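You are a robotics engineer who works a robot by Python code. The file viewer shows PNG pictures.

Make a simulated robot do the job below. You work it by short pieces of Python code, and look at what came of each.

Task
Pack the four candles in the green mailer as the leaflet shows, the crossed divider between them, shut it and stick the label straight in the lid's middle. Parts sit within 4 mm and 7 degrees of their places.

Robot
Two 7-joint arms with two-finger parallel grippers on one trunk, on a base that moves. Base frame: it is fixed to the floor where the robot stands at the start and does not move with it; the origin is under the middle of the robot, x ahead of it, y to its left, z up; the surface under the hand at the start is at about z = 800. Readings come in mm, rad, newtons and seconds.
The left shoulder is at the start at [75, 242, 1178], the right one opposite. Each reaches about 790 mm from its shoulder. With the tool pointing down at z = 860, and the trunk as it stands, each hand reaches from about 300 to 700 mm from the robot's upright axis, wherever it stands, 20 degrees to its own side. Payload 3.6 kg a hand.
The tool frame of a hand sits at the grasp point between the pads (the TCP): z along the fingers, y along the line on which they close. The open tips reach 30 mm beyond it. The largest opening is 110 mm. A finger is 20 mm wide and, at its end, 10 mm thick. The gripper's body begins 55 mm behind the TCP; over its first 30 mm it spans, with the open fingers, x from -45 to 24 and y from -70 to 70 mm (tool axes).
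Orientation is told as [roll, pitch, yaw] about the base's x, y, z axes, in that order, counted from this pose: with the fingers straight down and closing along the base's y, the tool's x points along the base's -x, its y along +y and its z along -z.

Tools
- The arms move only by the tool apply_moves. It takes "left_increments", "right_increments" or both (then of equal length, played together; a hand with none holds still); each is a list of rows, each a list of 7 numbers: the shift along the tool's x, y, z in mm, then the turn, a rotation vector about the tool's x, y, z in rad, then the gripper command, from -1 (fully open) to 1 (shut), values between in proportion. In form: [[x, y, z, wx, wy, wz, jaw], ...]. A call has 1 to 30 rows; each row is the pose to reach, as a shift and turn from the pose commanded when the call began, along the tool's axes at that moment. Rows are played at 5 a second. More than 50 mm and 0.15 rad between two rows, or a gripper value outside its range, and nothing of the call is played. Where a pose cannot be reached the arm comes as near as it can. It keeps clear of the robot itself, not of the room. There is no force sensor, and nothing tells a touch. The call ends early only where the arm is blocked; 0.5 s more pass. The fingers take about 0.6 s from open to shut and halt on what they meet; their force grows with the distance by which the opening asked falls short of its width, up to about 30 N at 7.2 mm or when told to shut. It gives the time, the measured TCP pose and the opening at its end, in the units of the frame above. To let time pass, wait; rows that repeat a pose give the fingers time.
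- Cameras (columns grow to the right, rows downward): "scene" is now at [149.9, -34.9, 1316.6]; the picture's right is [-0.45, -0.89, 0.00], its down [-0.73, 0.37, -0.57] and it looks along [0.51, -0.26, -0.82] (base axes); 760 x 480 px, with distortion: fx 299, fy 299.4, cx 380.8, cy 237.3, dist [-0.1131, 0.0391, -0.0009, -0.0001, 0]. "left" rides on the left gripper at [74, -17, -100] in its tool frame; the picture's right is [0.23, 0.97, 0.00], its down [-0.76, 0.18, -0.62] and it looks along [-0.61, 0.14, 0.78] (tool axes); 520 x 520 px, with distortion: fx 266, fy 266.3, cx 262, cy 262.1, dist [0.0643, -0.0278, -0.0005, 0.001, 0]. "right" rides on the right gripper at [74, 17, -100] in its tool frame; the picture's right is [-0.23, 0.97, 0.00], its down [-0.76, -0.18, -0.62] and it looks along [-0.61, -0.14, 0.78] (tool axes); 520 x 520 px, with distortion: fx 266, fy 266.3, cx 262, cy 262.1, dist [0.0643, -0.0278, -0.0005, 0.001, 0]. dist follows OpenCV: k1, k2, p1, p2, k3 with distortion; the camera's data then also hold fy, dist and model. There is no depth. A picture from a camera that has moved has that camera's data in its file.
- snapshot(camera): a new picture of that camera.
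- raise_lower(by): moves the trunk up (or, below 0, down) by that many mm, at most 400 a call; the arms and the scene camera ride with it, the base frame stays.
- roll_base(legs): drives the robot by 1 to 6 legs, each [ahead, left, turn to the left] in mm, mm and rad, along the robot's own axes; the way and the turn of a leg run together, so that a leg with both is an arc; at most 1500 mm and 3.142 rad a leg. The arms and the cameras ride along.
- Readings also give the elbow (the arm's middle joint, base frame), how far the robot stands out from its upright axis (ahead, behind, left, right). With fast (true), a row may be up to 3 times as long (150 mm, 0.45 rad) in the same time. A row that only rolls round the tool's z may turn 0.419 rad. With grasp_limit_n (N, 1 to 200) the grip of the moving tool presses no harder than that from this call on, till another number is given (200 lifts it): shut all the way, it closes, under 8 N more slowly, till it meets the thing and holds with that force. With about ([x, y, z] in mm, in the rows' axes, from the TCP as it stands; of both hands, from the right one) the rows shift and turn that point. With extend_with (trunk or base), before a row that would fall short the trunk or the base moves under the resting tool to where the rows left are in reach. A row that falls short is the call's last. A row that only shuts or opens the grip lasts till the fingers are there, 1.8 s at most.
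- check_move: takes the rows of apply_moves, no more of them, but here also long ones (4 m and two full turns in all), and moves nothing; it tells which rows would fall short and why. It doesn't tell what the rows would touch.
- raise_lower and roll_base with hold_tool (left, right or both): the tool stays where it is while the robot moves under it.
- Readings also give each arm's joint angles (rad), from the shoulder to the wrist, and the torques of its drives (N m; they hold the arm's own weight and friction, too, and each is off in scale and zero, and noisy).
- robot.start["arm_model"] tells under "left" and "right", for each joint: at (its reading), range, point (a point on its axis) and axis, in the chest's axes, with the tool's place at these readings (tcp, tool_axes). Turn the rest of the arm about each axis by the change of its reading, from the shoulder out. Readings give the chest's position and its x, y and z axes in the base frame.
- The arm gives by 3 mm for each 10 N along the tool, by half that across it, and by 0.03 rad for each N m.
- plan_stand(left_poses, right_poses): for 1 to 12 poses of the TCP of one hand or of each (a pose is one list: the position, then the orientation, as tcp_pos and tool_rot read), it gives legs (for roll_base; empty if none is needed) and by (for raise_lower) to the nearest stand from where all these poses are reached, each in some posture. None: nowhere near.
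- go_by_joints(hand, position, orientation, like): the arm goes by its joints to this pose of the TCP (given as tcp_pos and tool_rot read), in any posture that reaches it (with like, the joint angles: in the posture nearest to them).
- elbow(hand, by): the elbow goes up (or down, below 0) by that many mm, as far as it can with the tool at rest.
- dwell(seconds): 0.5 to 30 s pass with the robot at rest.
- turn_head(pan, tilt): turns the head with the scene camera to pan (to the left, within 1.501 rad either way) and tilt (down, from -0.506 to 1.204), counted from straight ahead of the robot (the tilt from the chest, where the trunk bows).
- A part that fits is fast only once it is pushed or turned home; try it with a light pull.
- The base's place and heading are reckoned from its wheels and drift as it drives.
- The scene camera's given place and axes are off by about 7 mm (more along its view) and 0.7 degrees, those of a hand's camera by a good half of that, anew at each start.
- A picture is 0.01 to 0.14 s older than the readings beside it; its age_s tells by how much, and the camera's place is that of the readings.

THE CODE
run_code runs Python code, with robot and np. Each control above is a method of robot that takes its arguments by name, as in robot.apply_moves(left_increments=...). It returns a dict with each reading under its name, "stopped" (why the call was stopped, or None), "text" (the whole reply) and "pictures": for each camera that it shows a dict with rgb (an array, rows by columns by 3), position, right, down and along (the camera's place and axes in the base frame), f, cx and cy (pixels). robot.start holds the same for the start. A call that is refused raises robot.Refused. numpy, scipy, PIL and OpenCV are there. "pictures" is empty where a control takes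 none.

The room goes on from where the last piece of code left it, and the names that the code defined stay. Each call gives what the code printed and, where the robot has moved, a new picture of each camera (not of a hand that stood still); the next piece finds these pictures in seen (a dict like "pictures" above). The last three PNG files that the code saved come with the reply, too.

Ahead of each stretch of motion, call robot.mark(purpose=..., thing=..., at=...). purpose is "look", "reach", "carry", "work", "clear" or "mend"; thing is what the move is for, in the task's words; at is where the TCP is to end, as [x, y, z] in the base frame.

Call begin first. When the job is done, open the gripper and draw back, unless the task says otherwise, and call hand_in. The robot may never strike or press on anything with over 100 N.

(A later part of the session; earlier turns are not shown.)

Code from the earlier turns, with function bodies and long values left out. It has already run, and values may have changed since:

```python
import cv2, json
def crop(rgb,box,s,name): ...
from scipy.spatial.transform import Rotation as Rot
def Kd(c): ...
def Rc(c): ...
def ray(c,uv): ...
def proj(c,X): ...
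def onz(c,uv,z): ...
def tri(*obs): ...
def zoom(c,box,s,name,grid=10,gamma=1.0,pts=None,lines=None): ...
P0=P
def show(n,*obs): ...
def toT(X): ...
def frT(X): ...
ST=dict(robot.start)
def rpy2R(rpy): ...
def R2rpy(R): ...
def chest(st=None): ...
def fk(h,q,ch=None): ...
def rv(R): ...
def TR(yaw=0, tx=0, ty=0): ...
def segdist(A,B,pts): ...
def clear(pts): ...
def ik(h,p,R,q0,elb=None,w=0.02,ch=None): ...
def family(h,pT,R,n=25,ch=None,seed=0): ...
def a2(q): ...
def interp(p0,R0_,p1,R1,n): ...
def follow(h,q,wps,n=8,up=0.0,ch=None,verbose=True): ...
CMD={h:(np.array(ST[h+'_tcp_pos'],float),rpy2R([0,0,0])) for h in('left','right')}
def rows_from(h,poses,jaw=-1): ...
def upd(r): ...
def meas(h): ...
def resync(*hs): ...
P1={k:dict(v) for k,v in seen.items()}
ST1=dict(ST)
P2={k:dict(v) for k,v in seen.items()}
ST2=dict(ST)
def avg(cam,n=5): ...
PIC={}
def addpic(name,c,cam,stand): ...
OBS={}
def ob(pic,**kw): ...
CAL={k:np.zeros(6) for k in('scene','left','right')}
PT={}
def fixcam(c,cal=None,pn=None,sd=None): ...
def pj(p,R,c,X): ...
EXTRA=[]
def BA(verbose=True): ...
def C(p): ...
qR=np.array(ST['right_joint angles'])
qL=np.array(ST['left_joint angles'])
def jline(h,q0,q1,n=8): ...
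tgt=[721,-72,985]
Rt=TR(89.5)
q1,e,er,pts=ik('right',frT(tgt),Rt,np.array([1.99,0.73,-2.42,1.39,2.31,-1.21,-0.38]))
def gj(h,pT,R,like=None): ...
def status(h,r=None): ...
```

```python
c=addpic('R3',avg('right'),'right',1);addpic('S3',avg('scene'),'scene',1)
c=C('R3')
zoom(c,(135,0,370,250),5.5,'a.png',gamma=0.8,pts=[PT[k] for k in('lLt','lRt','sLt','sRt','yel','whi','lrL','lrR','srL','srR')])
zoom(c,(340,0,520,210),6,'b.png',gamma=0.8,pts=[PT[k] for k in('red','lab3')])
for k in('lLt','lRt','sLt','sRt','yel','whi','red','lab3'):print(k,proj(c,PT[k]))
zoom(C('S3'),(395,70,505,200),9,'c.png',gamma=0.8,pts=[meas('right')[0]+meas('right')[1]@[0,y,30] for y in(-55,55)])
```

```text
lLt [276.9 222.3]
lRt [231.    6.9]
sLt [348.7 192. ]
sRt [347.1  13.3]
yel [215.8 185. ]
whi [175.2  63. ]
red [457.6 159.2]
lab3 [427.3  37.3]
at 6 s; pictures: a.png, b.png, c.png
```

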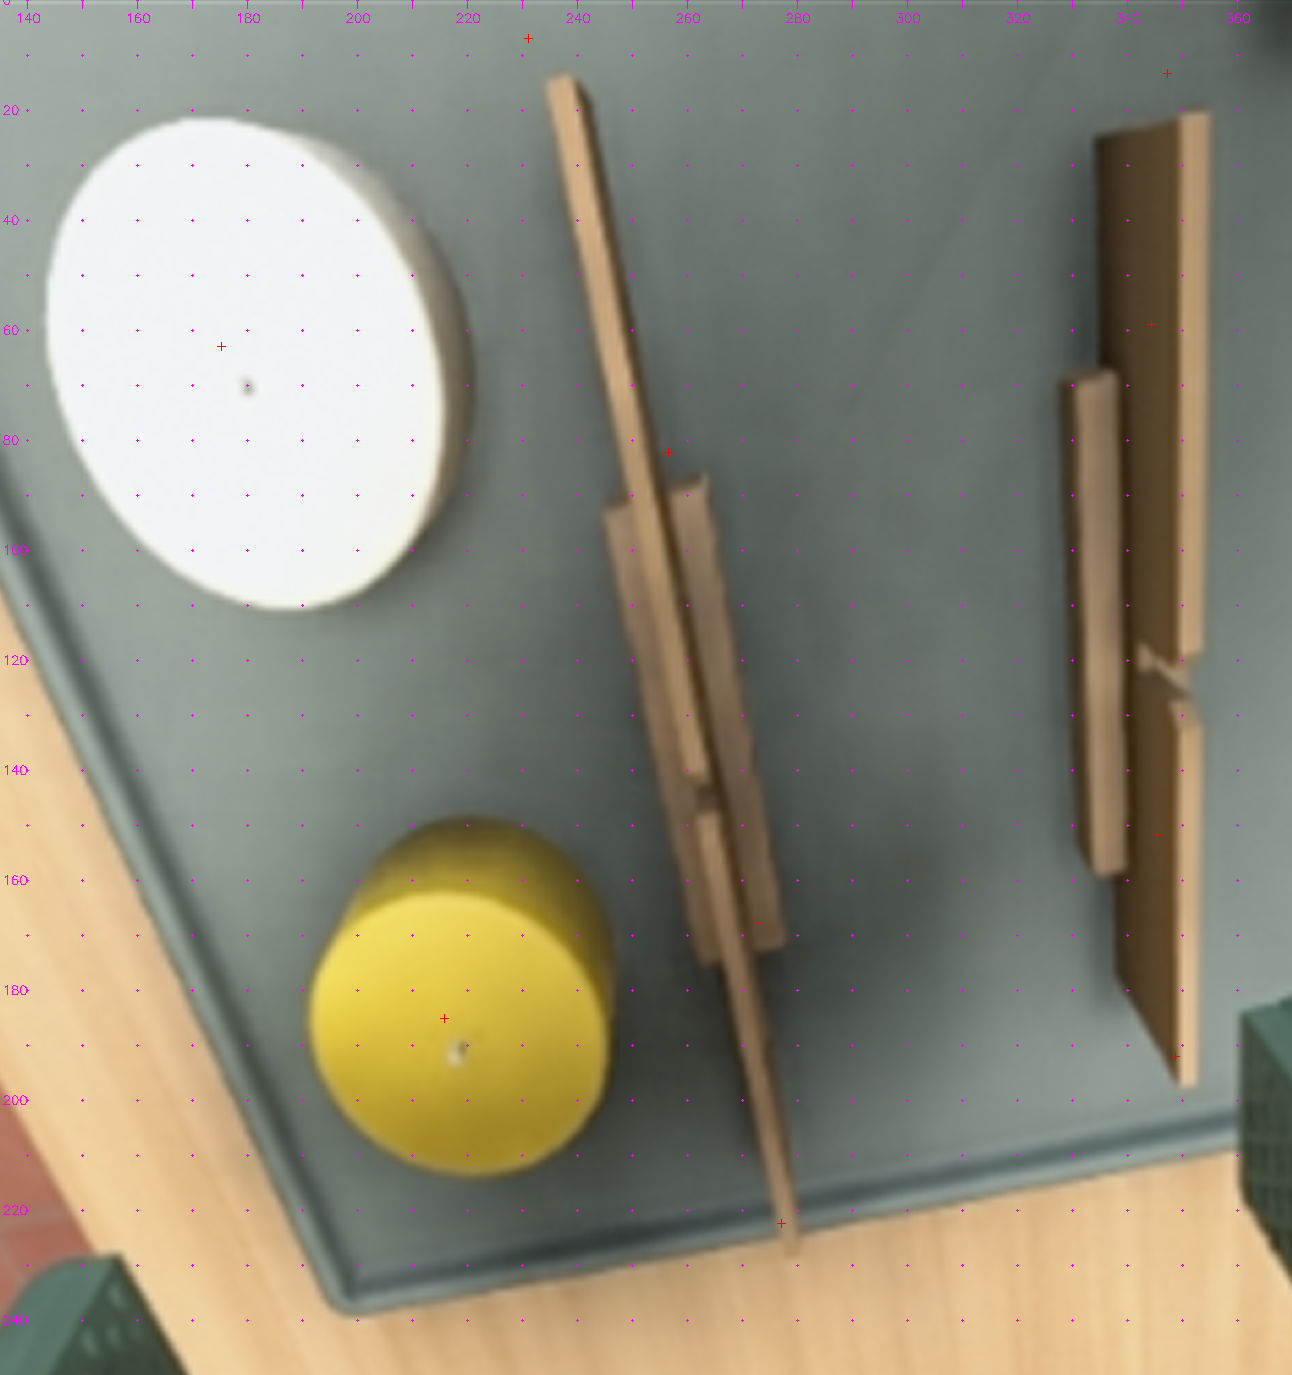

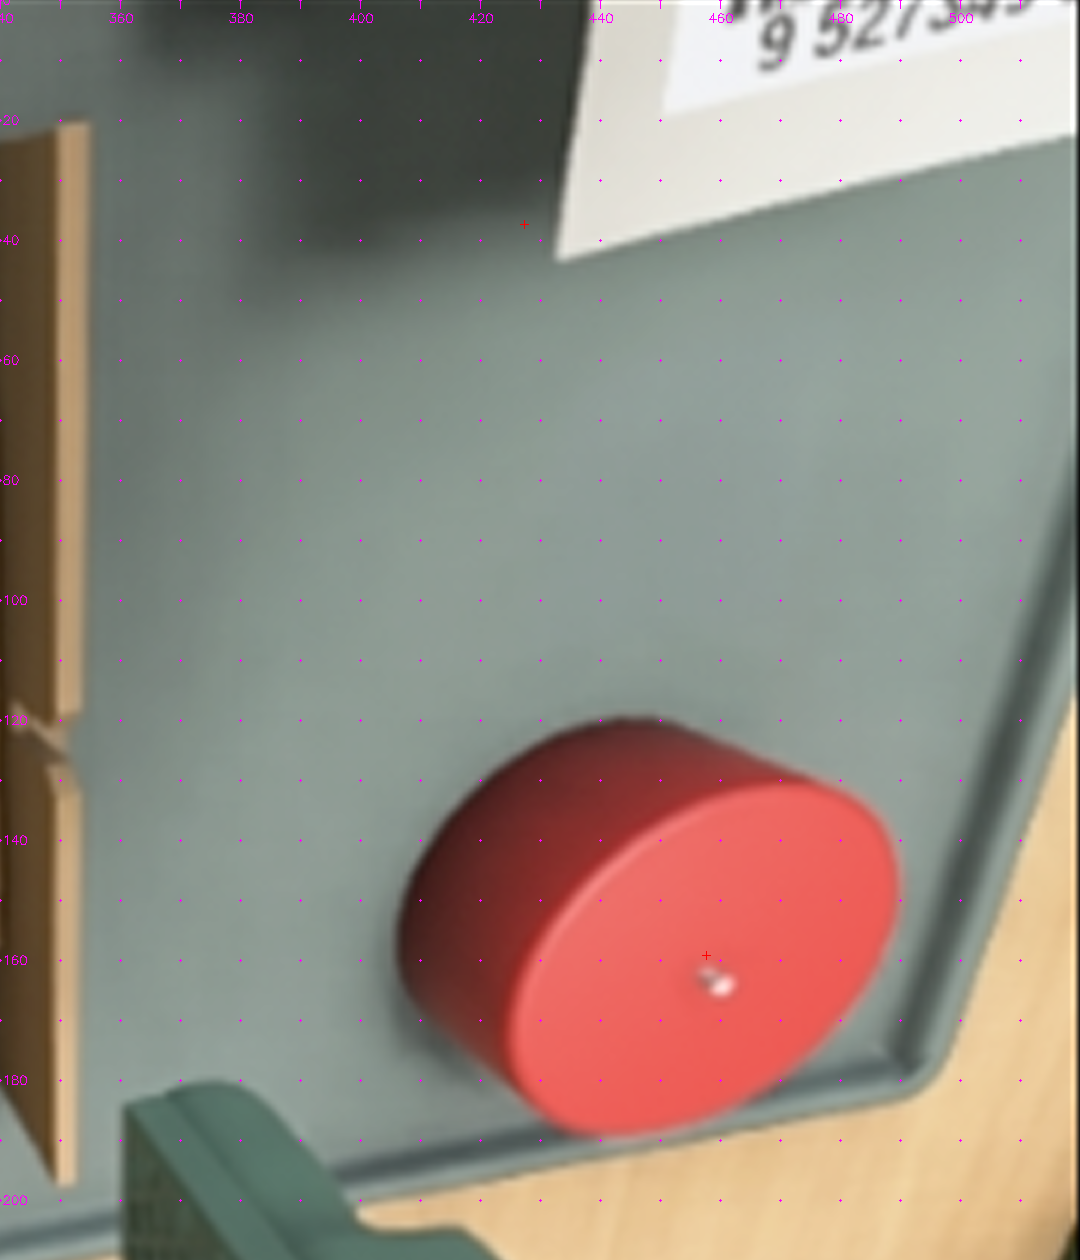

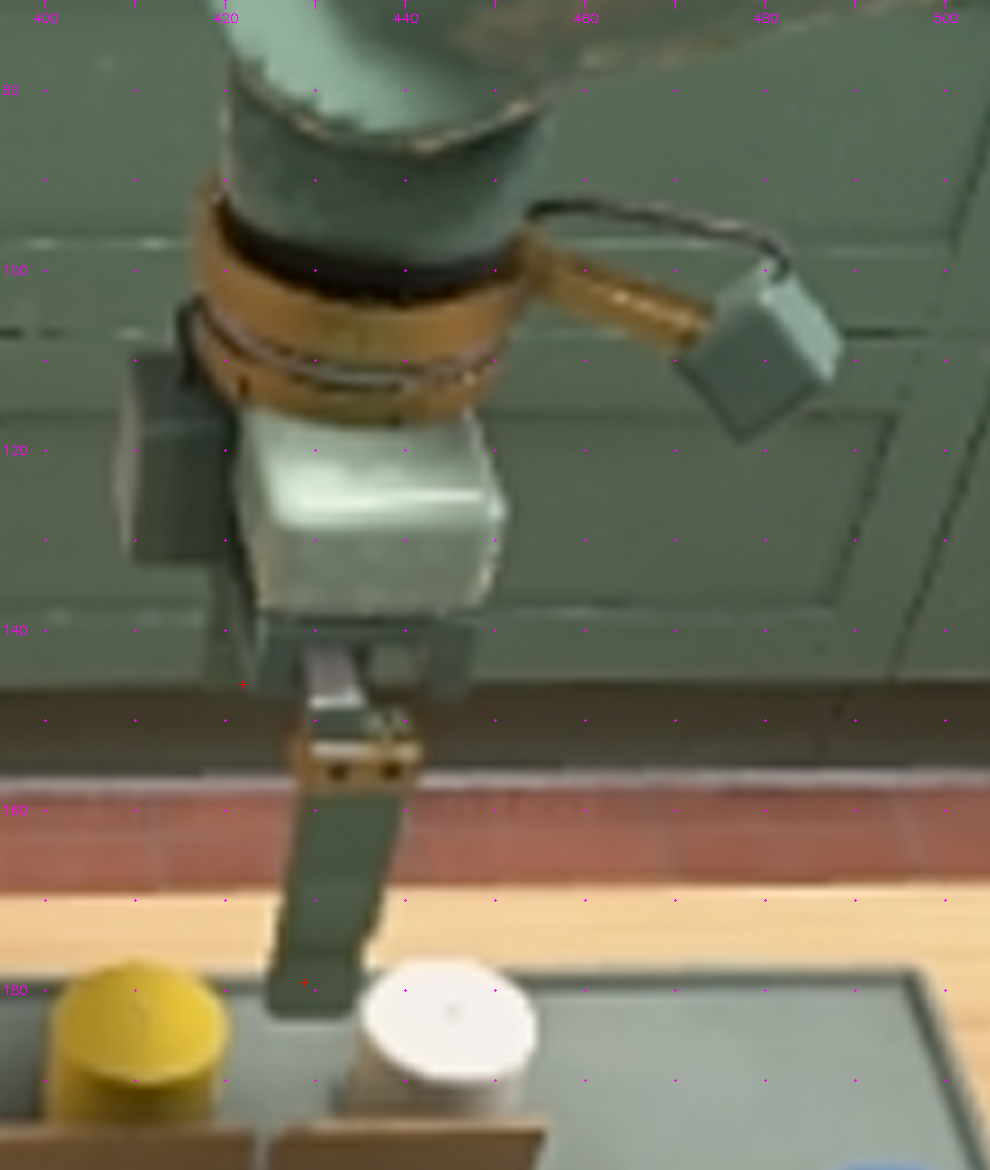

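```python
ob('R3',lLt=(279.4,228),lRt=(236.8,13.9),sLt=(350.9,197.3),sRt=(352.4,20.4),yel=(218,191.7),whi=(180,70.2),red=(460.2,164.2),lab3=(432.4,43.6),lrL=(274.8,172.3),lrR=(260,88.3),sLb=(337.8,177),sRb=(334,24.8))
# bottoms were picked on the near face before; here the far face shows: drop them
for k in('sLb','sRb'): del OBS[k]['R3']
BA()
def toolcam(h,cal=None):
    s=1 if h=='right' else -1
    c=dict(PIC['R0' if h=='right' else 'L0']);p,R=np.array(robot.start[h+'_tcp_pos']),rpy2R(robot.start[h+'_tool_rot'])
    c['position']=R.T@(c['position']-p)
    for k in('right','down','along'):c[k]=R.T@c[k]
    return c
for h in('left','right'):
    c=toolcam(h);print(c['position'],a2(c['right']*100),a2(c['down']*100),a2(c['along']*100))
tips=[[x,y,30] for x in(-10,10) for y in(-55,55)]
c=fixcam(toolcam('right'));c['rgb']=PIC['R3']['rgb'];print(proj(c,tips))
zoom(c,(340,165,440,265),10,'a.png',gamma=0.6,pts=tips)
zoom(c,(95,210,195,310),10,'b.png',gamma=0.6,pts=tips)
```

```text
rms 0.22 stand {0: array([-0.5,  0.3, -1.2])}
scene [-0.5  1.5 -2.6  1.3  8.4 -2.7] +- [2.  1.9 2.6 3.1 3.2 3.4]
left [-1.1  0.4 -3.4  3.   2.   4.8] +- [1.7 1.8 2.4 2.8 3.2 3.3]
right [ 0.6 -2.  -0.  -6.4  7.7  0.6] +- [1.6 1.8 2.4 3.  3.7 3.2]
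  outlier L0 lLt [1.2 0.5]
spot     [408.7 208.4 797.2] [1.8 1.9 4.3]
fBL      [450.7 250.3 797.3] [2.2 2.  4.3]
earL     [452.3 297.5 974.8] [2.2 2.1 3.4]
yel      [765.5 -54.1 849. ] [1.6 1.5 3.3]
whi      [ 761.7 -144.5  849.9] [1.6 1.6 3.5]
blu      [ 676.2 -256.4  850.6] [1.6 1.8 3.5]
lLt      [717.3  -4.6 852.9] [1.5 1.4 3.2]
lRt      [ 714.8 -162.5  853. ] [1.4 1.5 3.2]
lLb      [716.1  -4.  806. ] [1.6 1.5 3.4]
lRb      [ 713.5 -162.2  805.9] [1.5 1.6 3.4]
lrL      [711.8 -48.1 820.6] [1.4 1.4 3.3]
lrR      [ 710.4 -118.5  820.7] [1.4 1.5 3.4]
sLt      [646.8 -21.1 852.8] [1.3 1.2 3.1]
sRt      [ 644.8 -142.8  853. ] [1.3 1.3 3.2]
wFL      [304.8 257.1 856.1] [1.8 2.3 3.8]
wFR      [302.   63.3 856.1] [1.6 1.6 3.8]
leafTL   [ 419.    24.8 1058.5] [1.7 1.6 3.1]
earLk    [454.7 300.7 913.3] [2.3 2.2 3.9]
earR     [447.   19.7 978.6] [1.3 1.4 3. ]
red      [557.4 -28.9 851.7] [1.1 1.1 3.1]
sLb      [645.9 -21.  806. ] [1.4 1.3 3.4]
srL      [641.4 -46.5 820.8] [1.3 1.3 3.3]
srR      [ 640.5 -116.9  820.6] [1.3 1.4 3.3]
base     [456.6  24.3 798.6] [1.2 1.3 3.4]
earRk    [446.4  18.5 924.6] [1.3 1.4 3.3]
lab1     [ 528.1 -235.7  880.8] [1.3 1.4 3.2]
lab2     [ 530.3 -121.   880.2] [1.2 1.2 3. ]
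lab3     [ 607.  -122.2  880.4] [1.2 1.2 3. ]
lab4     [ 605.  -237.5  880.8] [1.4 1.5 3.2]
sRb      [ 643.9 -142.4  805.9] [1.3 1.5 3.4]
[ 73.9 -16.8 -98.5] [22.8  97.37  0.13] [-76.05  17.89 -62.42] [-60.8   14.14  78.12]
[ 71.   15.1 -99.5] [-22.48  97.44  -0.18] [-76.15 -17.68 -62.36] [-60.79 -13.88  78.18]
[[174.7 252.6]
 [364.1 215.5]
 [159.1 224.1]
 [365.  180.3]]
at 6 s; pictures: a.png, b.png
```

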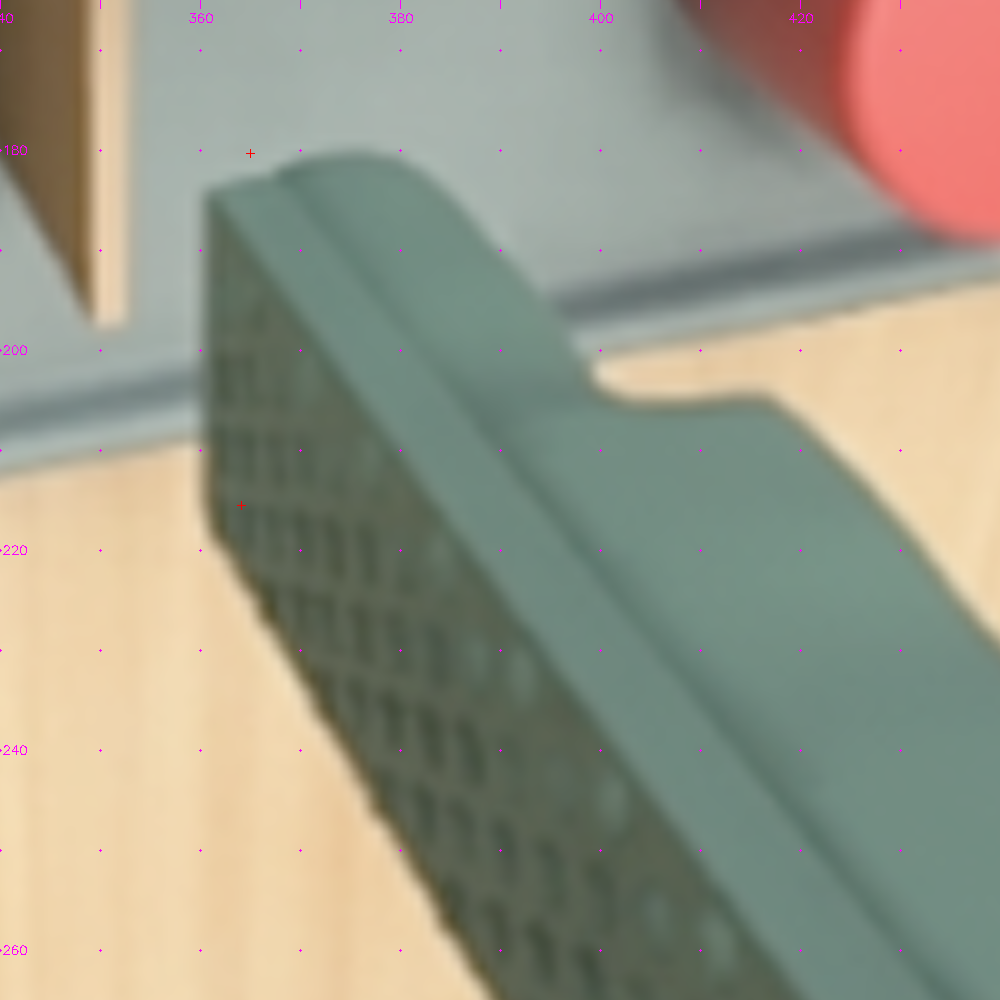

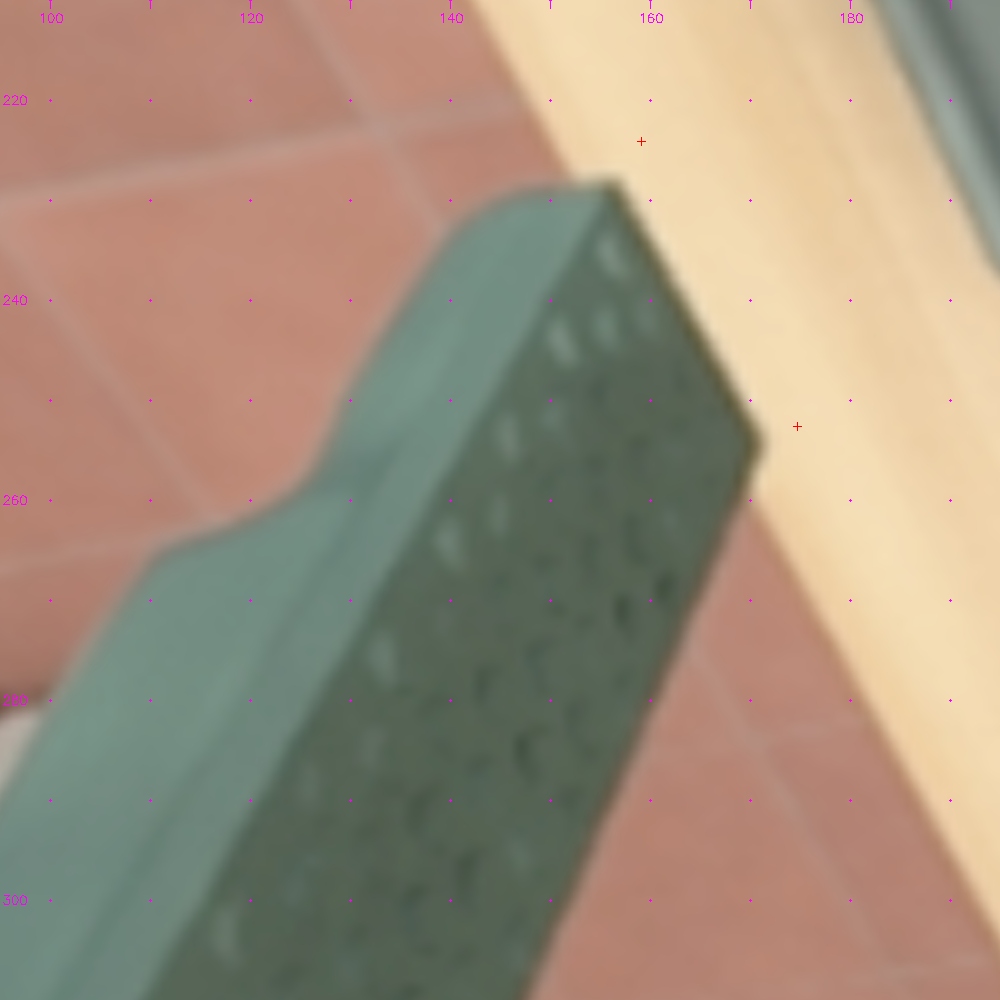

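```python
def rel(c,st,h):
    p,R=np.array(st[h+'_tcp_pos']),rpy2R(st[h+'_tool_rot'])
    return R.T@(c['position']-p),R.T@Rc(c)
for h in('left','right'):
  for c,st in((P0[h],robot.start),(P1[h],ST1),(P2[h],ST2))+(((PIC['R3'],ST),) if h=='right' else ()):
    p,R=rel(c,st,h);print(h,p,rv(R)*1000)
s=robot.snapshot(camera='right');print(s['text']);print(s['pictures']['right']['position'],PIC['R3']['position'],seen['right']['position'])
c=fixcam(toolcam('left'));c['rgb']=PIC['L2']['rgb'];print(proj(c,tips))
zoom(c,(100,170,200,270),10,'a.png',gamma=0.6,pts=tips)
zoom(c,(330,210,430,310),10,'b.png',gamma=0.6,pts=tips)
```

```text
left [ 73.9 -16.8 -98.5] [-567.7 -451.8 1286. ]
left [ 74.6 -16.8 -99.2] [-570.1 -448.8 1286.4]
left [ 73.2 -17.  -99.3] [-566.6 -450.4 1290.6]
right [ 71.   15.1 -99.5] [-480.8 -601.2 1721.7]
right [  72.6   16.8 -100.6] [-477.7 -602.7 1724. ]
right [  72.7   15.3 -100.5] [-477.6 -602.8 1723.5]
right [ 73.2  16.4 -98.7] [-478.1 -602.6 1720.9]
taken
[ 583.9 -420.  1084.7] [ 583.9 -420.  1084.7] [ 583.9 -420.  1084.7]
[[162.3 220.7]
 [345.9 256. ]
 [162.1 187. ]
 [360.7 228.6]]
at 6 s; pictures: a.png, b.png
```

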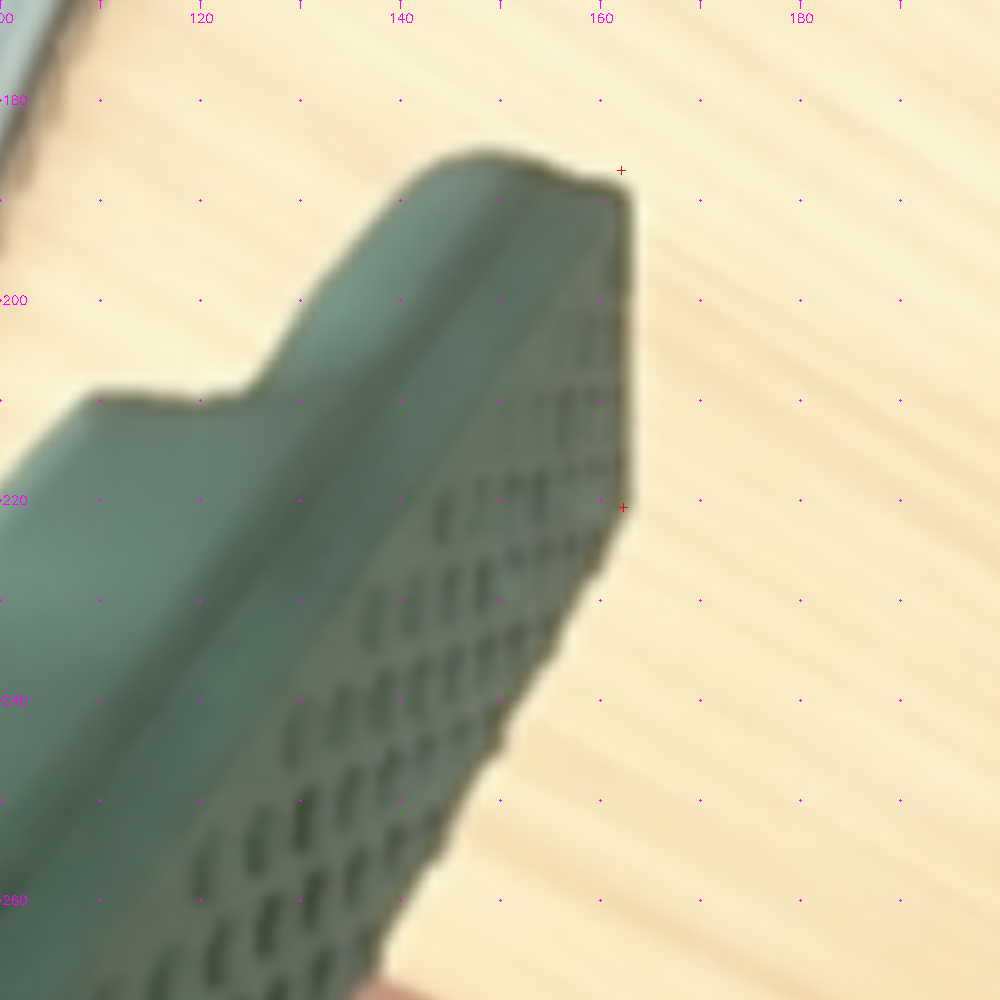

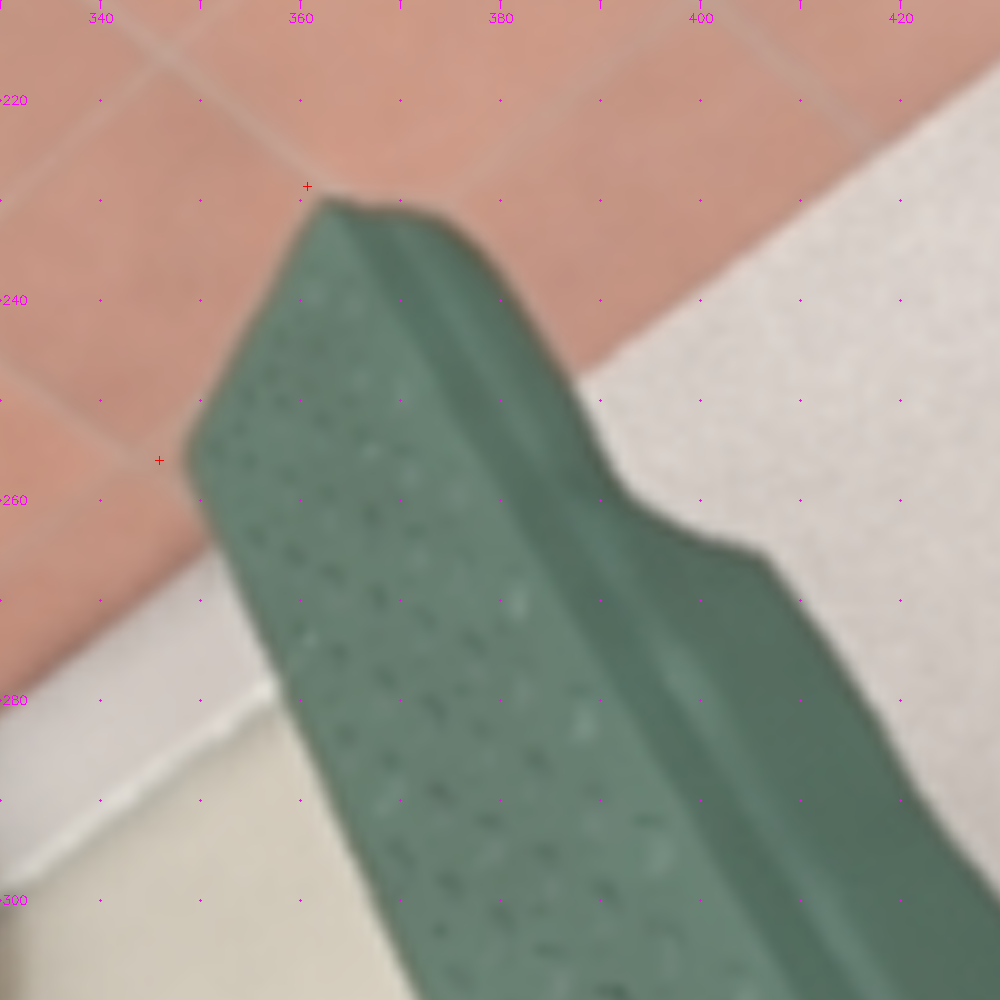

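```python
def nomcam(h):
    s=1 if h=='right' else -1
    c=dict(PIC['R0' if h=='right' else 'L0'])
    az=np.radians(13.05)*s;t=np.radians(38.6)
    rad=np.array([np.cos(az),np.sin(az),0])
    c['position']=np.array([73.7,17.0*s,-99.7]);c['right']=np.array([-np.sin(az),np.cos(az),0])
    c['along']=-rad*np.sin(t)+[0,0,np.cos(t)];c['down']=np.cross(c['along'],c['right']);return c
NOM={h:nomcam(h) for h in('left','right')}
for h in NOM: print(rv(Rc(NOM[h]))*1000)
TIPUV={'right':[(171.4,254.3),(360.4,217.5),(156.3,227.7),(360.4,184)],'left':[(163,221),(348,255.7),(163,188.5),(362,229.6)]}
TIPS=np.array([[x,y,29.7] for x in(-9.5,9.5) for y in(-55,55)])
def tipres(G,cal):
    r=[]
    for h in NOM:
        c=NOM[h];R=Rc(c);e=cal[h];r.append((pj(c['position']+R@e[:3],R@cv2.Rodrigues(e[3:]/1000.)[0],c,TIPS)-TIPUV[h]).ravel()/.8)
    return np.concatenate(r)
EXTRA[:]=[tipres]
BA();print(tipres(None,CAL)*.8)
```

```text
[-567.8 -451.3 1288.7]
[-479.2 -603.  1722. ]
rms 0.22 stand {0: array([-0.3,  0.3, -1.2])}
scene [-0.3  1.8 -0.6  2.1  7.5 -3.8] +- [1.6 1.3 1.1 2.6 2.7 2.5]
left [-1.6 -0.7 -2.1  2.3  2.3  3.6] +- [0.4 0.4 0.6 2.4 2.3 2. ]
right [ 1.3 -0.7  1.3 -4.4  9.3  0.1] +- [0.5 0.5 0.5 2.7 2.9 2.2]
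  outlier L0 lLt [1.2 0.5]
spot     [409.1 207.9 797.7] [1.4 1.1 3.3]
fBL      [450.9 249.7 797.7] [1.8 1.2 3.3]
earL     [452.3 296.8 974.6] [1.7 1.2 2.3]
yel      [764.6 -53.1 849.7] [1.1 0.8 1.6]
whi      [ 761.1 -143.   850.5] [1.  0.9 1.8]
blu      [ 676.2 -254.7  851.1] [1.1 1.1 2. ]
lLt      [716.7  -3.9 853.5] [1.  0.8 1.3]
lRt      [ 714.4 -161.   853.6] [0.8 0.8 1.3]
lLb      [715.4  -3.3 806.9] [1.2 0.9 1.7]
lRb      [ 712.9 -160.8  806.8] [1.1 1.  1.7]
lrL      [711.2 -47.2 821.4] [1.  0.8 1.6]
lrR      [ 709.9 -117.3  821.4] [0.9 0.8 1.6]
sLt      [646.4 -20.4 853.4] [0.8 0.7 1.3]
sRt      [ 644.6 -141.6  853.6] [0.8 0.7 1.3]
wFL      [305.5 256.3 856.2] [1.1 1.3 2.7]
wFR      [302.9  63.3 856.2] [0.9 1.  2.7]
leafTL   [ 419.5   25.  1057.8] [1.3 1.4 1.9]
earLk    [454.7 300.  913.4] [1.9 1.3 3. ]
earR     [447.3  20.  978.4] [0.8 1.  1.9]
red      [557.4 -28.2 852.4] [0.8 0.7 1.3]
sLb      [645.4 -20.2 806.9] [1.  0.8 1.7]
srL      [641.1 -45.6 821.6] [0.9 0.8 1.6]
srR      [ 640.2 -115.8  821.4] [0.9 0.9 1.6]
base     [456.8  24.8 799.9] [0.9 0.8 1.6]
earRk    [446.8  18.8 924.6] [0.8 1.1 2.3]
lab1     [ 528.6 -234.3  881.2] [0.8 0.8 1.6]
lab2     [ 530.5 -119.9  880.9] [0.8 0.8 1.2]
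lab3     [ 606.9 -121.1  881. ] [0.7 0.7 1.2]
lab4     [ 605.2 -236.   881.2] [0.9 0.8 1.6]
sRb      [ 643.6 -141.1  806.8] [1.  1.  1.7]
[ 0.2 -0.4 -0.2  0.1 -0.  -0.1  0.1  0.1 -0.  -0.  -0.2  0.1  0.1 -0.2  0.2  0.5]
at 6 s; pictures: none, as the robot has not moved
```

```python
from scipy.spatial.transform import Slerp
GAP={'left':110,'right':110}
def jawv(g): return float(np.clip(1-g/55.,-1,1))
def plan(h,wps,step=42,rstep=0.13,n=None,smooth=0.0,ease=True):
    # wps: (position in table axes, R, opening); returns list of (p,R,gap) in the base frame
    ps=[CMD[h][0]]+[frT(w[0]) for w in wps];Rs=[CMD[h][1]]+[w[1] for w in wps];gs=[GAP[h]]+[w[2] for w in wps]
    L=[0]
    for i in range(len(wps)): L.append(L[-1]+max(np.linalg.norm(ps[i+1]-ps[i])/step,np.linalg.norm(rv(Rs[i+1]@Rs[i].T))/rstep,1e-3))
    L=np.array(L);sl=Slerp(L,Rot.from_matrix(np.array(Rs)));ps=np.array(ps)
    N=n or int(np.ceil(L[-1]+(1.6 if ease else 0)))
    if ease and N>=4:
        w=np.ones(N);w[0]=.55;w[-1]=.25;w[-2]=.6
    else: w=np.ones(N)
    s=np.cumsum(w)/w.sum()*L[-1];out=[]
    for u in s:
        u=min(u,L[-1]);hw=min(smooth,u,L[-1]-u);us=np.linspace(u-hw,u+hw,9)
        p=np.array([np.interp(us,L,ps[:,k]).mean() for k in range(3)])
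        out.append((p,sl(np.clip(us,0,L[-1])).mean().as_matrix(),np.interp(u,L,gs)))
    return out
def torows(h,path):
    p0,R0_=CMD[h]
    return [list(map(float,np.r_[R0_.T@(p-p0),rv(R0_.T@R),jawv(g)])) for p,R,g in path]
def play(paths,check=True,**kw):
    N=max(len(p) for p in paths.values())
    paths={h:p+[p[-1]]*(N-len(p)) for h,p in paths.items()}
    for a in range(0,N,30):
        args={h+'_increments':torows(h,p[a:a+30]) for h,p in paths.items()}
        if check:
            t=robot.check_move(**args)['text']
            if 'fall short' in t: print('NOT PLAYED:',t);return None
        r=upd(robot.apply_moves(**args,**kw))
        for h,p in paths.items():
            e=p[a:a+30][-1];CMD[h]=(e[0],e[1]);GAP[h]=e[2]
        if r['stopped']:
            print(r['text']);break
    for h in paths: status(h,r)
    return r
def mv(h,wps,step=42,rstep=.13,smooth=0.,n=None,ease=True,**kw): return play({h:plan(h,wps,step,rstep,n,smooth,ease)},**kw)
def grip(h,g,n=1,**kw): return play({h:[(CMD[h][0],CMD[h][1],g)]*n},check=False,**kw)
def mark(p,thing,pT): robot.mark(purpose=p,thing=thing,at=list(map(float,frT(pT))))
Rl=TR(89.2)
mark('reach','long divider strip',[715.5,-82.5,860])
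r=mv('right',[([715.5,-82.5,925],Rl,30),([715.5,-82.5,893],Rl,18)],step=30)
```

```text
right t 7.5 tcp [715.  -83.8 893.1] err [-0.5 -1.3  0.1] [-1.  0.  0.] gap 17.6 
   q [ 1.61  0.8  -2.11  1.29  2.03 -1.19 -0.36] elb [ 538.1 -255.9 1229.9] [186, 213, 232, 296] chest [132.8, -0.7, 1261.7] STOP: None
at 8 s; pictures: scene, right
```

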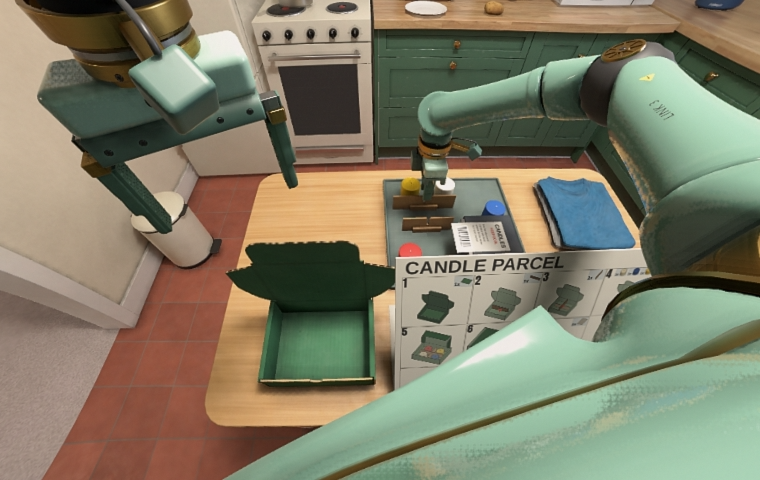

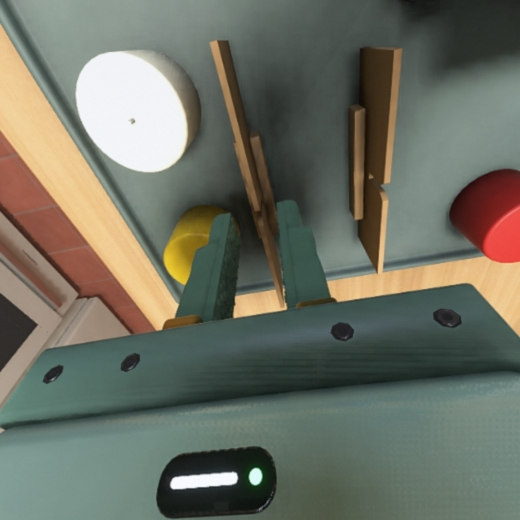

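```python
addpic('R4',avg('right'),'right',1);c=C('R4')
ks=('lLt','lRt','sLt','sRt','whi','lrR','lRb')
zoom(c,(195,30,320,170),9,'a.png',gamma=0.7,pts=[PT[k] for k in ks])
zoom(c,(215,170,420,320),7,'b.png',gamma=0.7,pts=[PT[k] for k in ks])
zoom(c,(335,35,420,230),7,'c.png',gamma=0.7,pts=[PT[k] for k in ks])
for k in ks:print(k,proj(c,PT[k]))
```

```text
lLt [281.2 305. ]
lRt [211.9  42.7]
sLt [377.5 272.7]
sRt [393.9  50.1]
whi [132.3 121.6]
lrR [252.9 136.2]
lRb [226.8  42.1]
at 8 s; pictures: a.png, b.png, c.png
```

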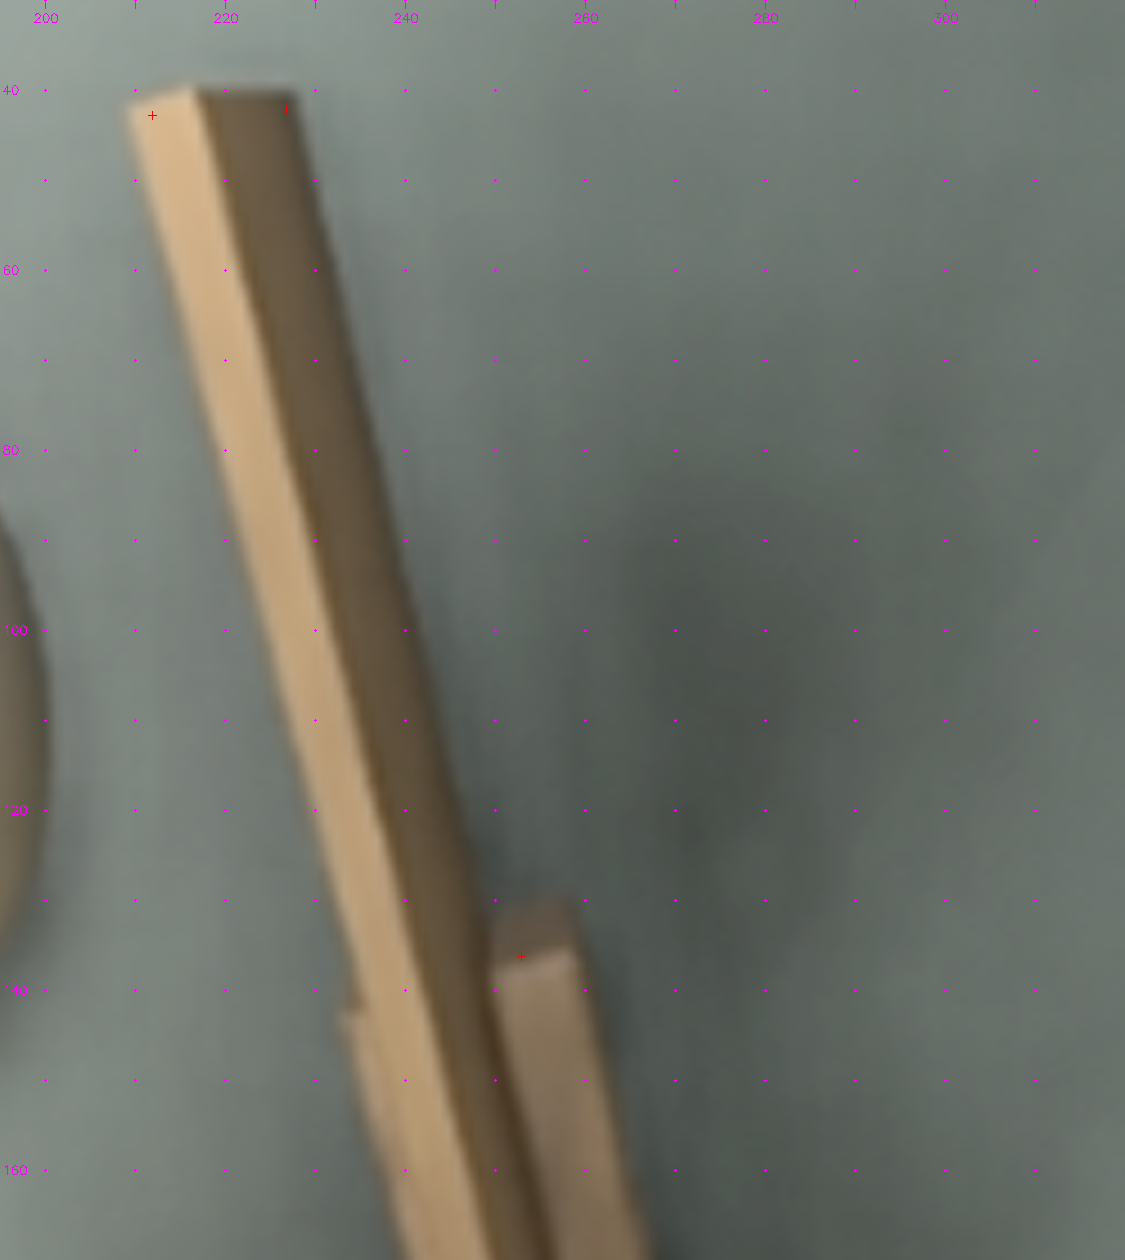

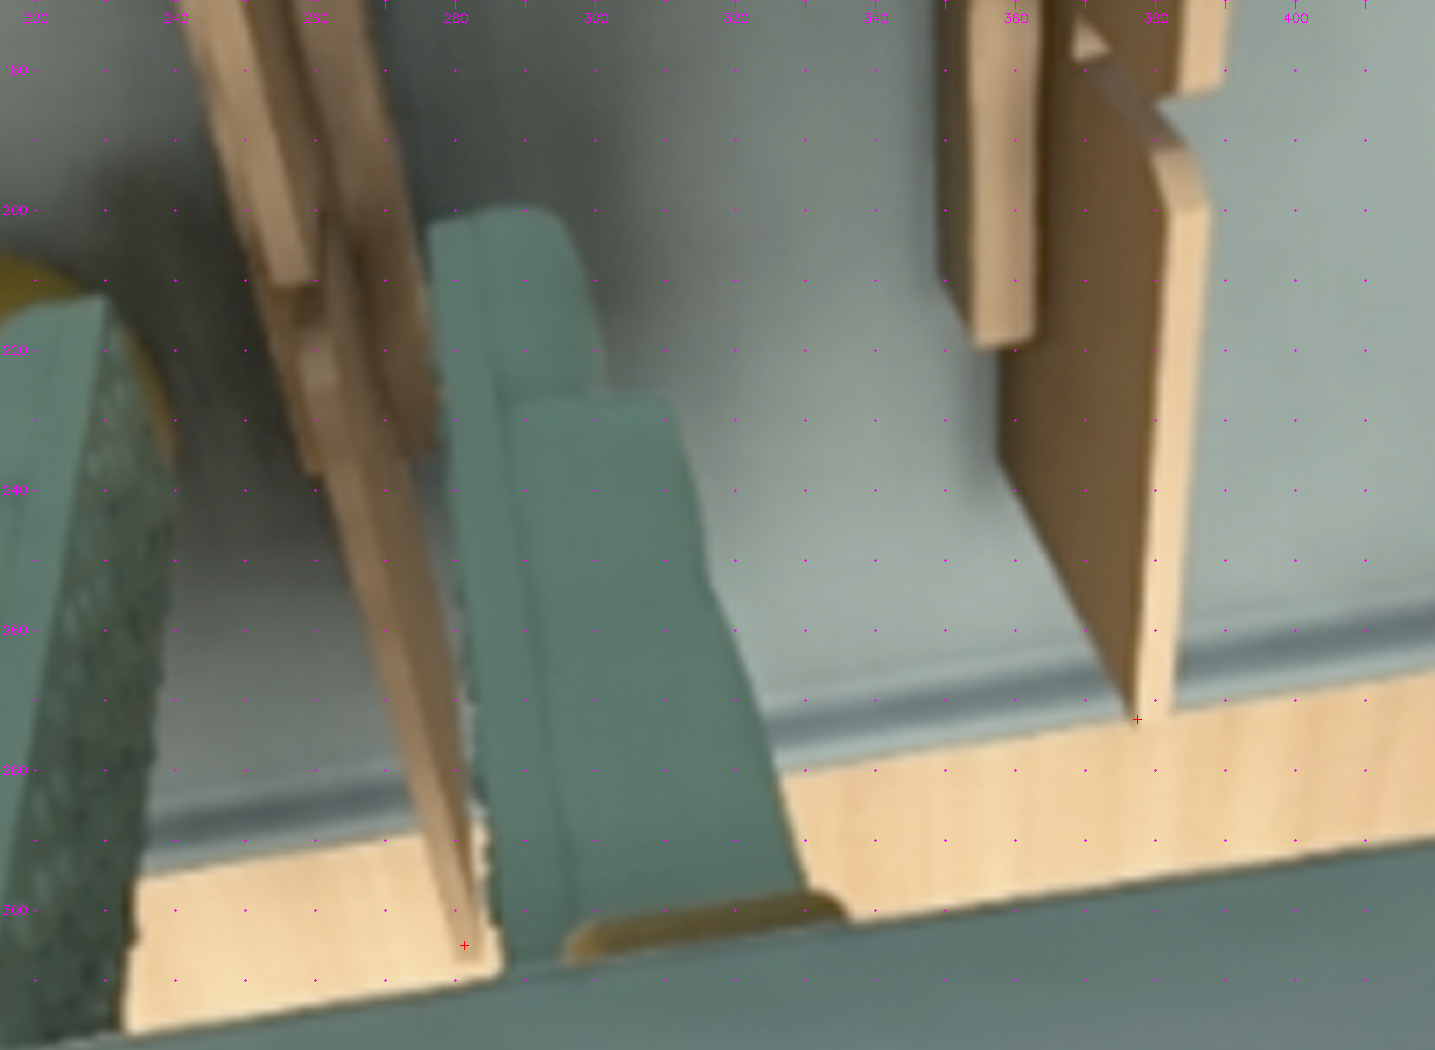

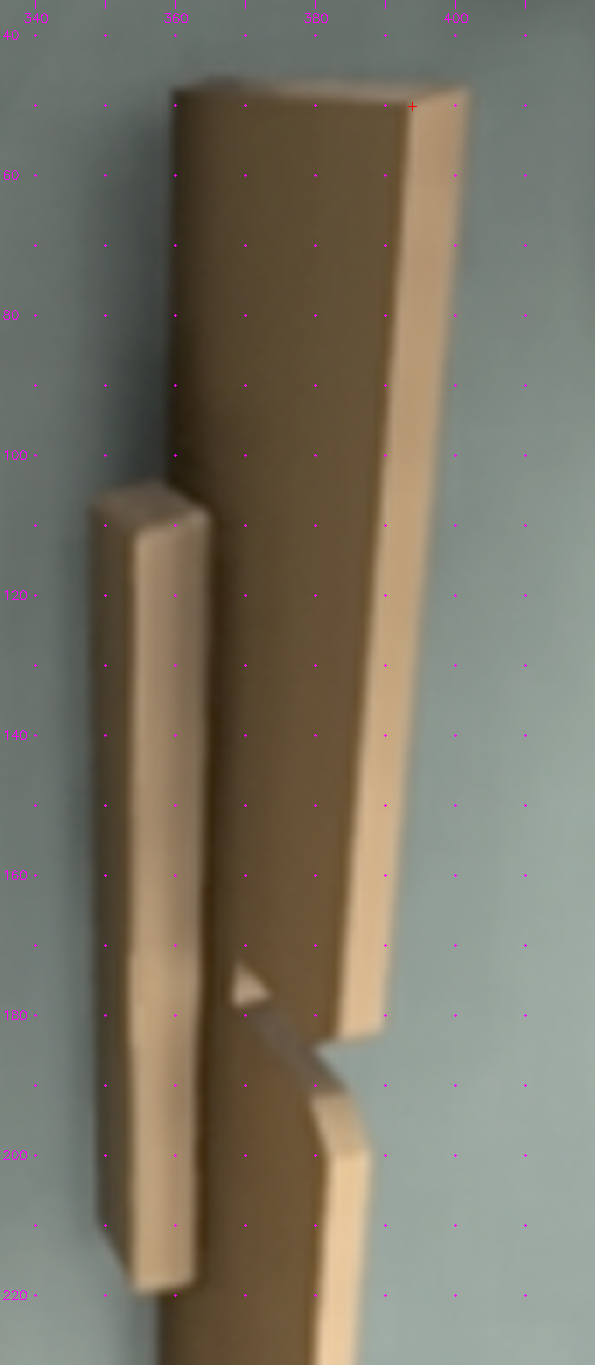

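```python
ob('R4',lRt=(212.7,40.5),lLt=(281.8,307.3),sRt=(397.6,48.9),sLt=(380.1,272.6),lRb=(227.8,40.1),lrR=(254.2,136.4))
BA(verbose=('lLt','lRt','sLt','sRt','lLb','lRb'))
a,b=toT(PT['lLt']),toT(PT['lRt']);m=(a+b)/2;yw=90-np.degrees(np.arctan2(a[0]-b[0],a[1]-b[1]));print(m,yw)
Rl=TR(yw);gl=np.array([m[0],m[1],860.])
mv('right',[(gl,Rl,16)],step=20)
r=grip('right',0,grasp_limit_n=15)
```

```text
rms 0.23 stand {0: array([-0.2,  0.2, -1.3])}
scene [-0.4  1.8 -0.4  3.   8.1 -3.8] +- [1.6 1.3 1.  2.4 2.7 2.5]
left [-1.4 -0.7 -2.1  2.1  1.1  3.2] +- [0.4 0.4 0.6 2.3 2.2 1.9]
right [ 1.1 -0.7  1.3 -4.4 10.8  1.1] +- [0.5 0.4 0.5 2.3 2.6 2.1]
  outlier L0 lLt [1.2 0.6]
  outlier R0 lLt [0.2 1.1]
lLt      [716.3  -4.  855. ] [0.7 0.7 1. ]
lRt      [ 713.9 -161.   854.9] [0.6 0.6 1.1]
lLb      [714.7  -3.6 808.6] [1.  0.8 1.3]
lRb      [ 712.1 -160.9  808.6] [0.7 0.7 1.3]
sLt      [645.8 -20.8 854.7] [0.6 0.6 1. ]
sRt      [ 644.2 -141.4  854.9] [0.6 0.6 1. ]
[715.1 -82.5 855. ] 89.09458018412072
right t 8.8 tcp [714.4 -83.6 859.5] err [-0.7 -1.  -0.5] [-1.9  5.   3.9] gap 16.7 
   q [ 1.52  0.76 -2.09  1.2   2.02 -1.13 -0.41] elb [ 535.4 -245.4 1211.3] [172, 196, 220, 297] chest [132.8, -0.7, 1261.7] STOP: None
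right t 10.3 tcp [713.6 -83.7 858.6] err [-1.5 -1.1 -1.4] [-3.   1.   3.9] gap 2.5 
   q [ 1.52  0.76 -2.09  1.21  2.01 -1.13 -0.4 ] elb [ 532.8 -240.  1211.3] [173, 196, 219, 296] chest [132.6, -0.6, 1261.7] STOP: None
at 10 s; pictures: scene, right
```

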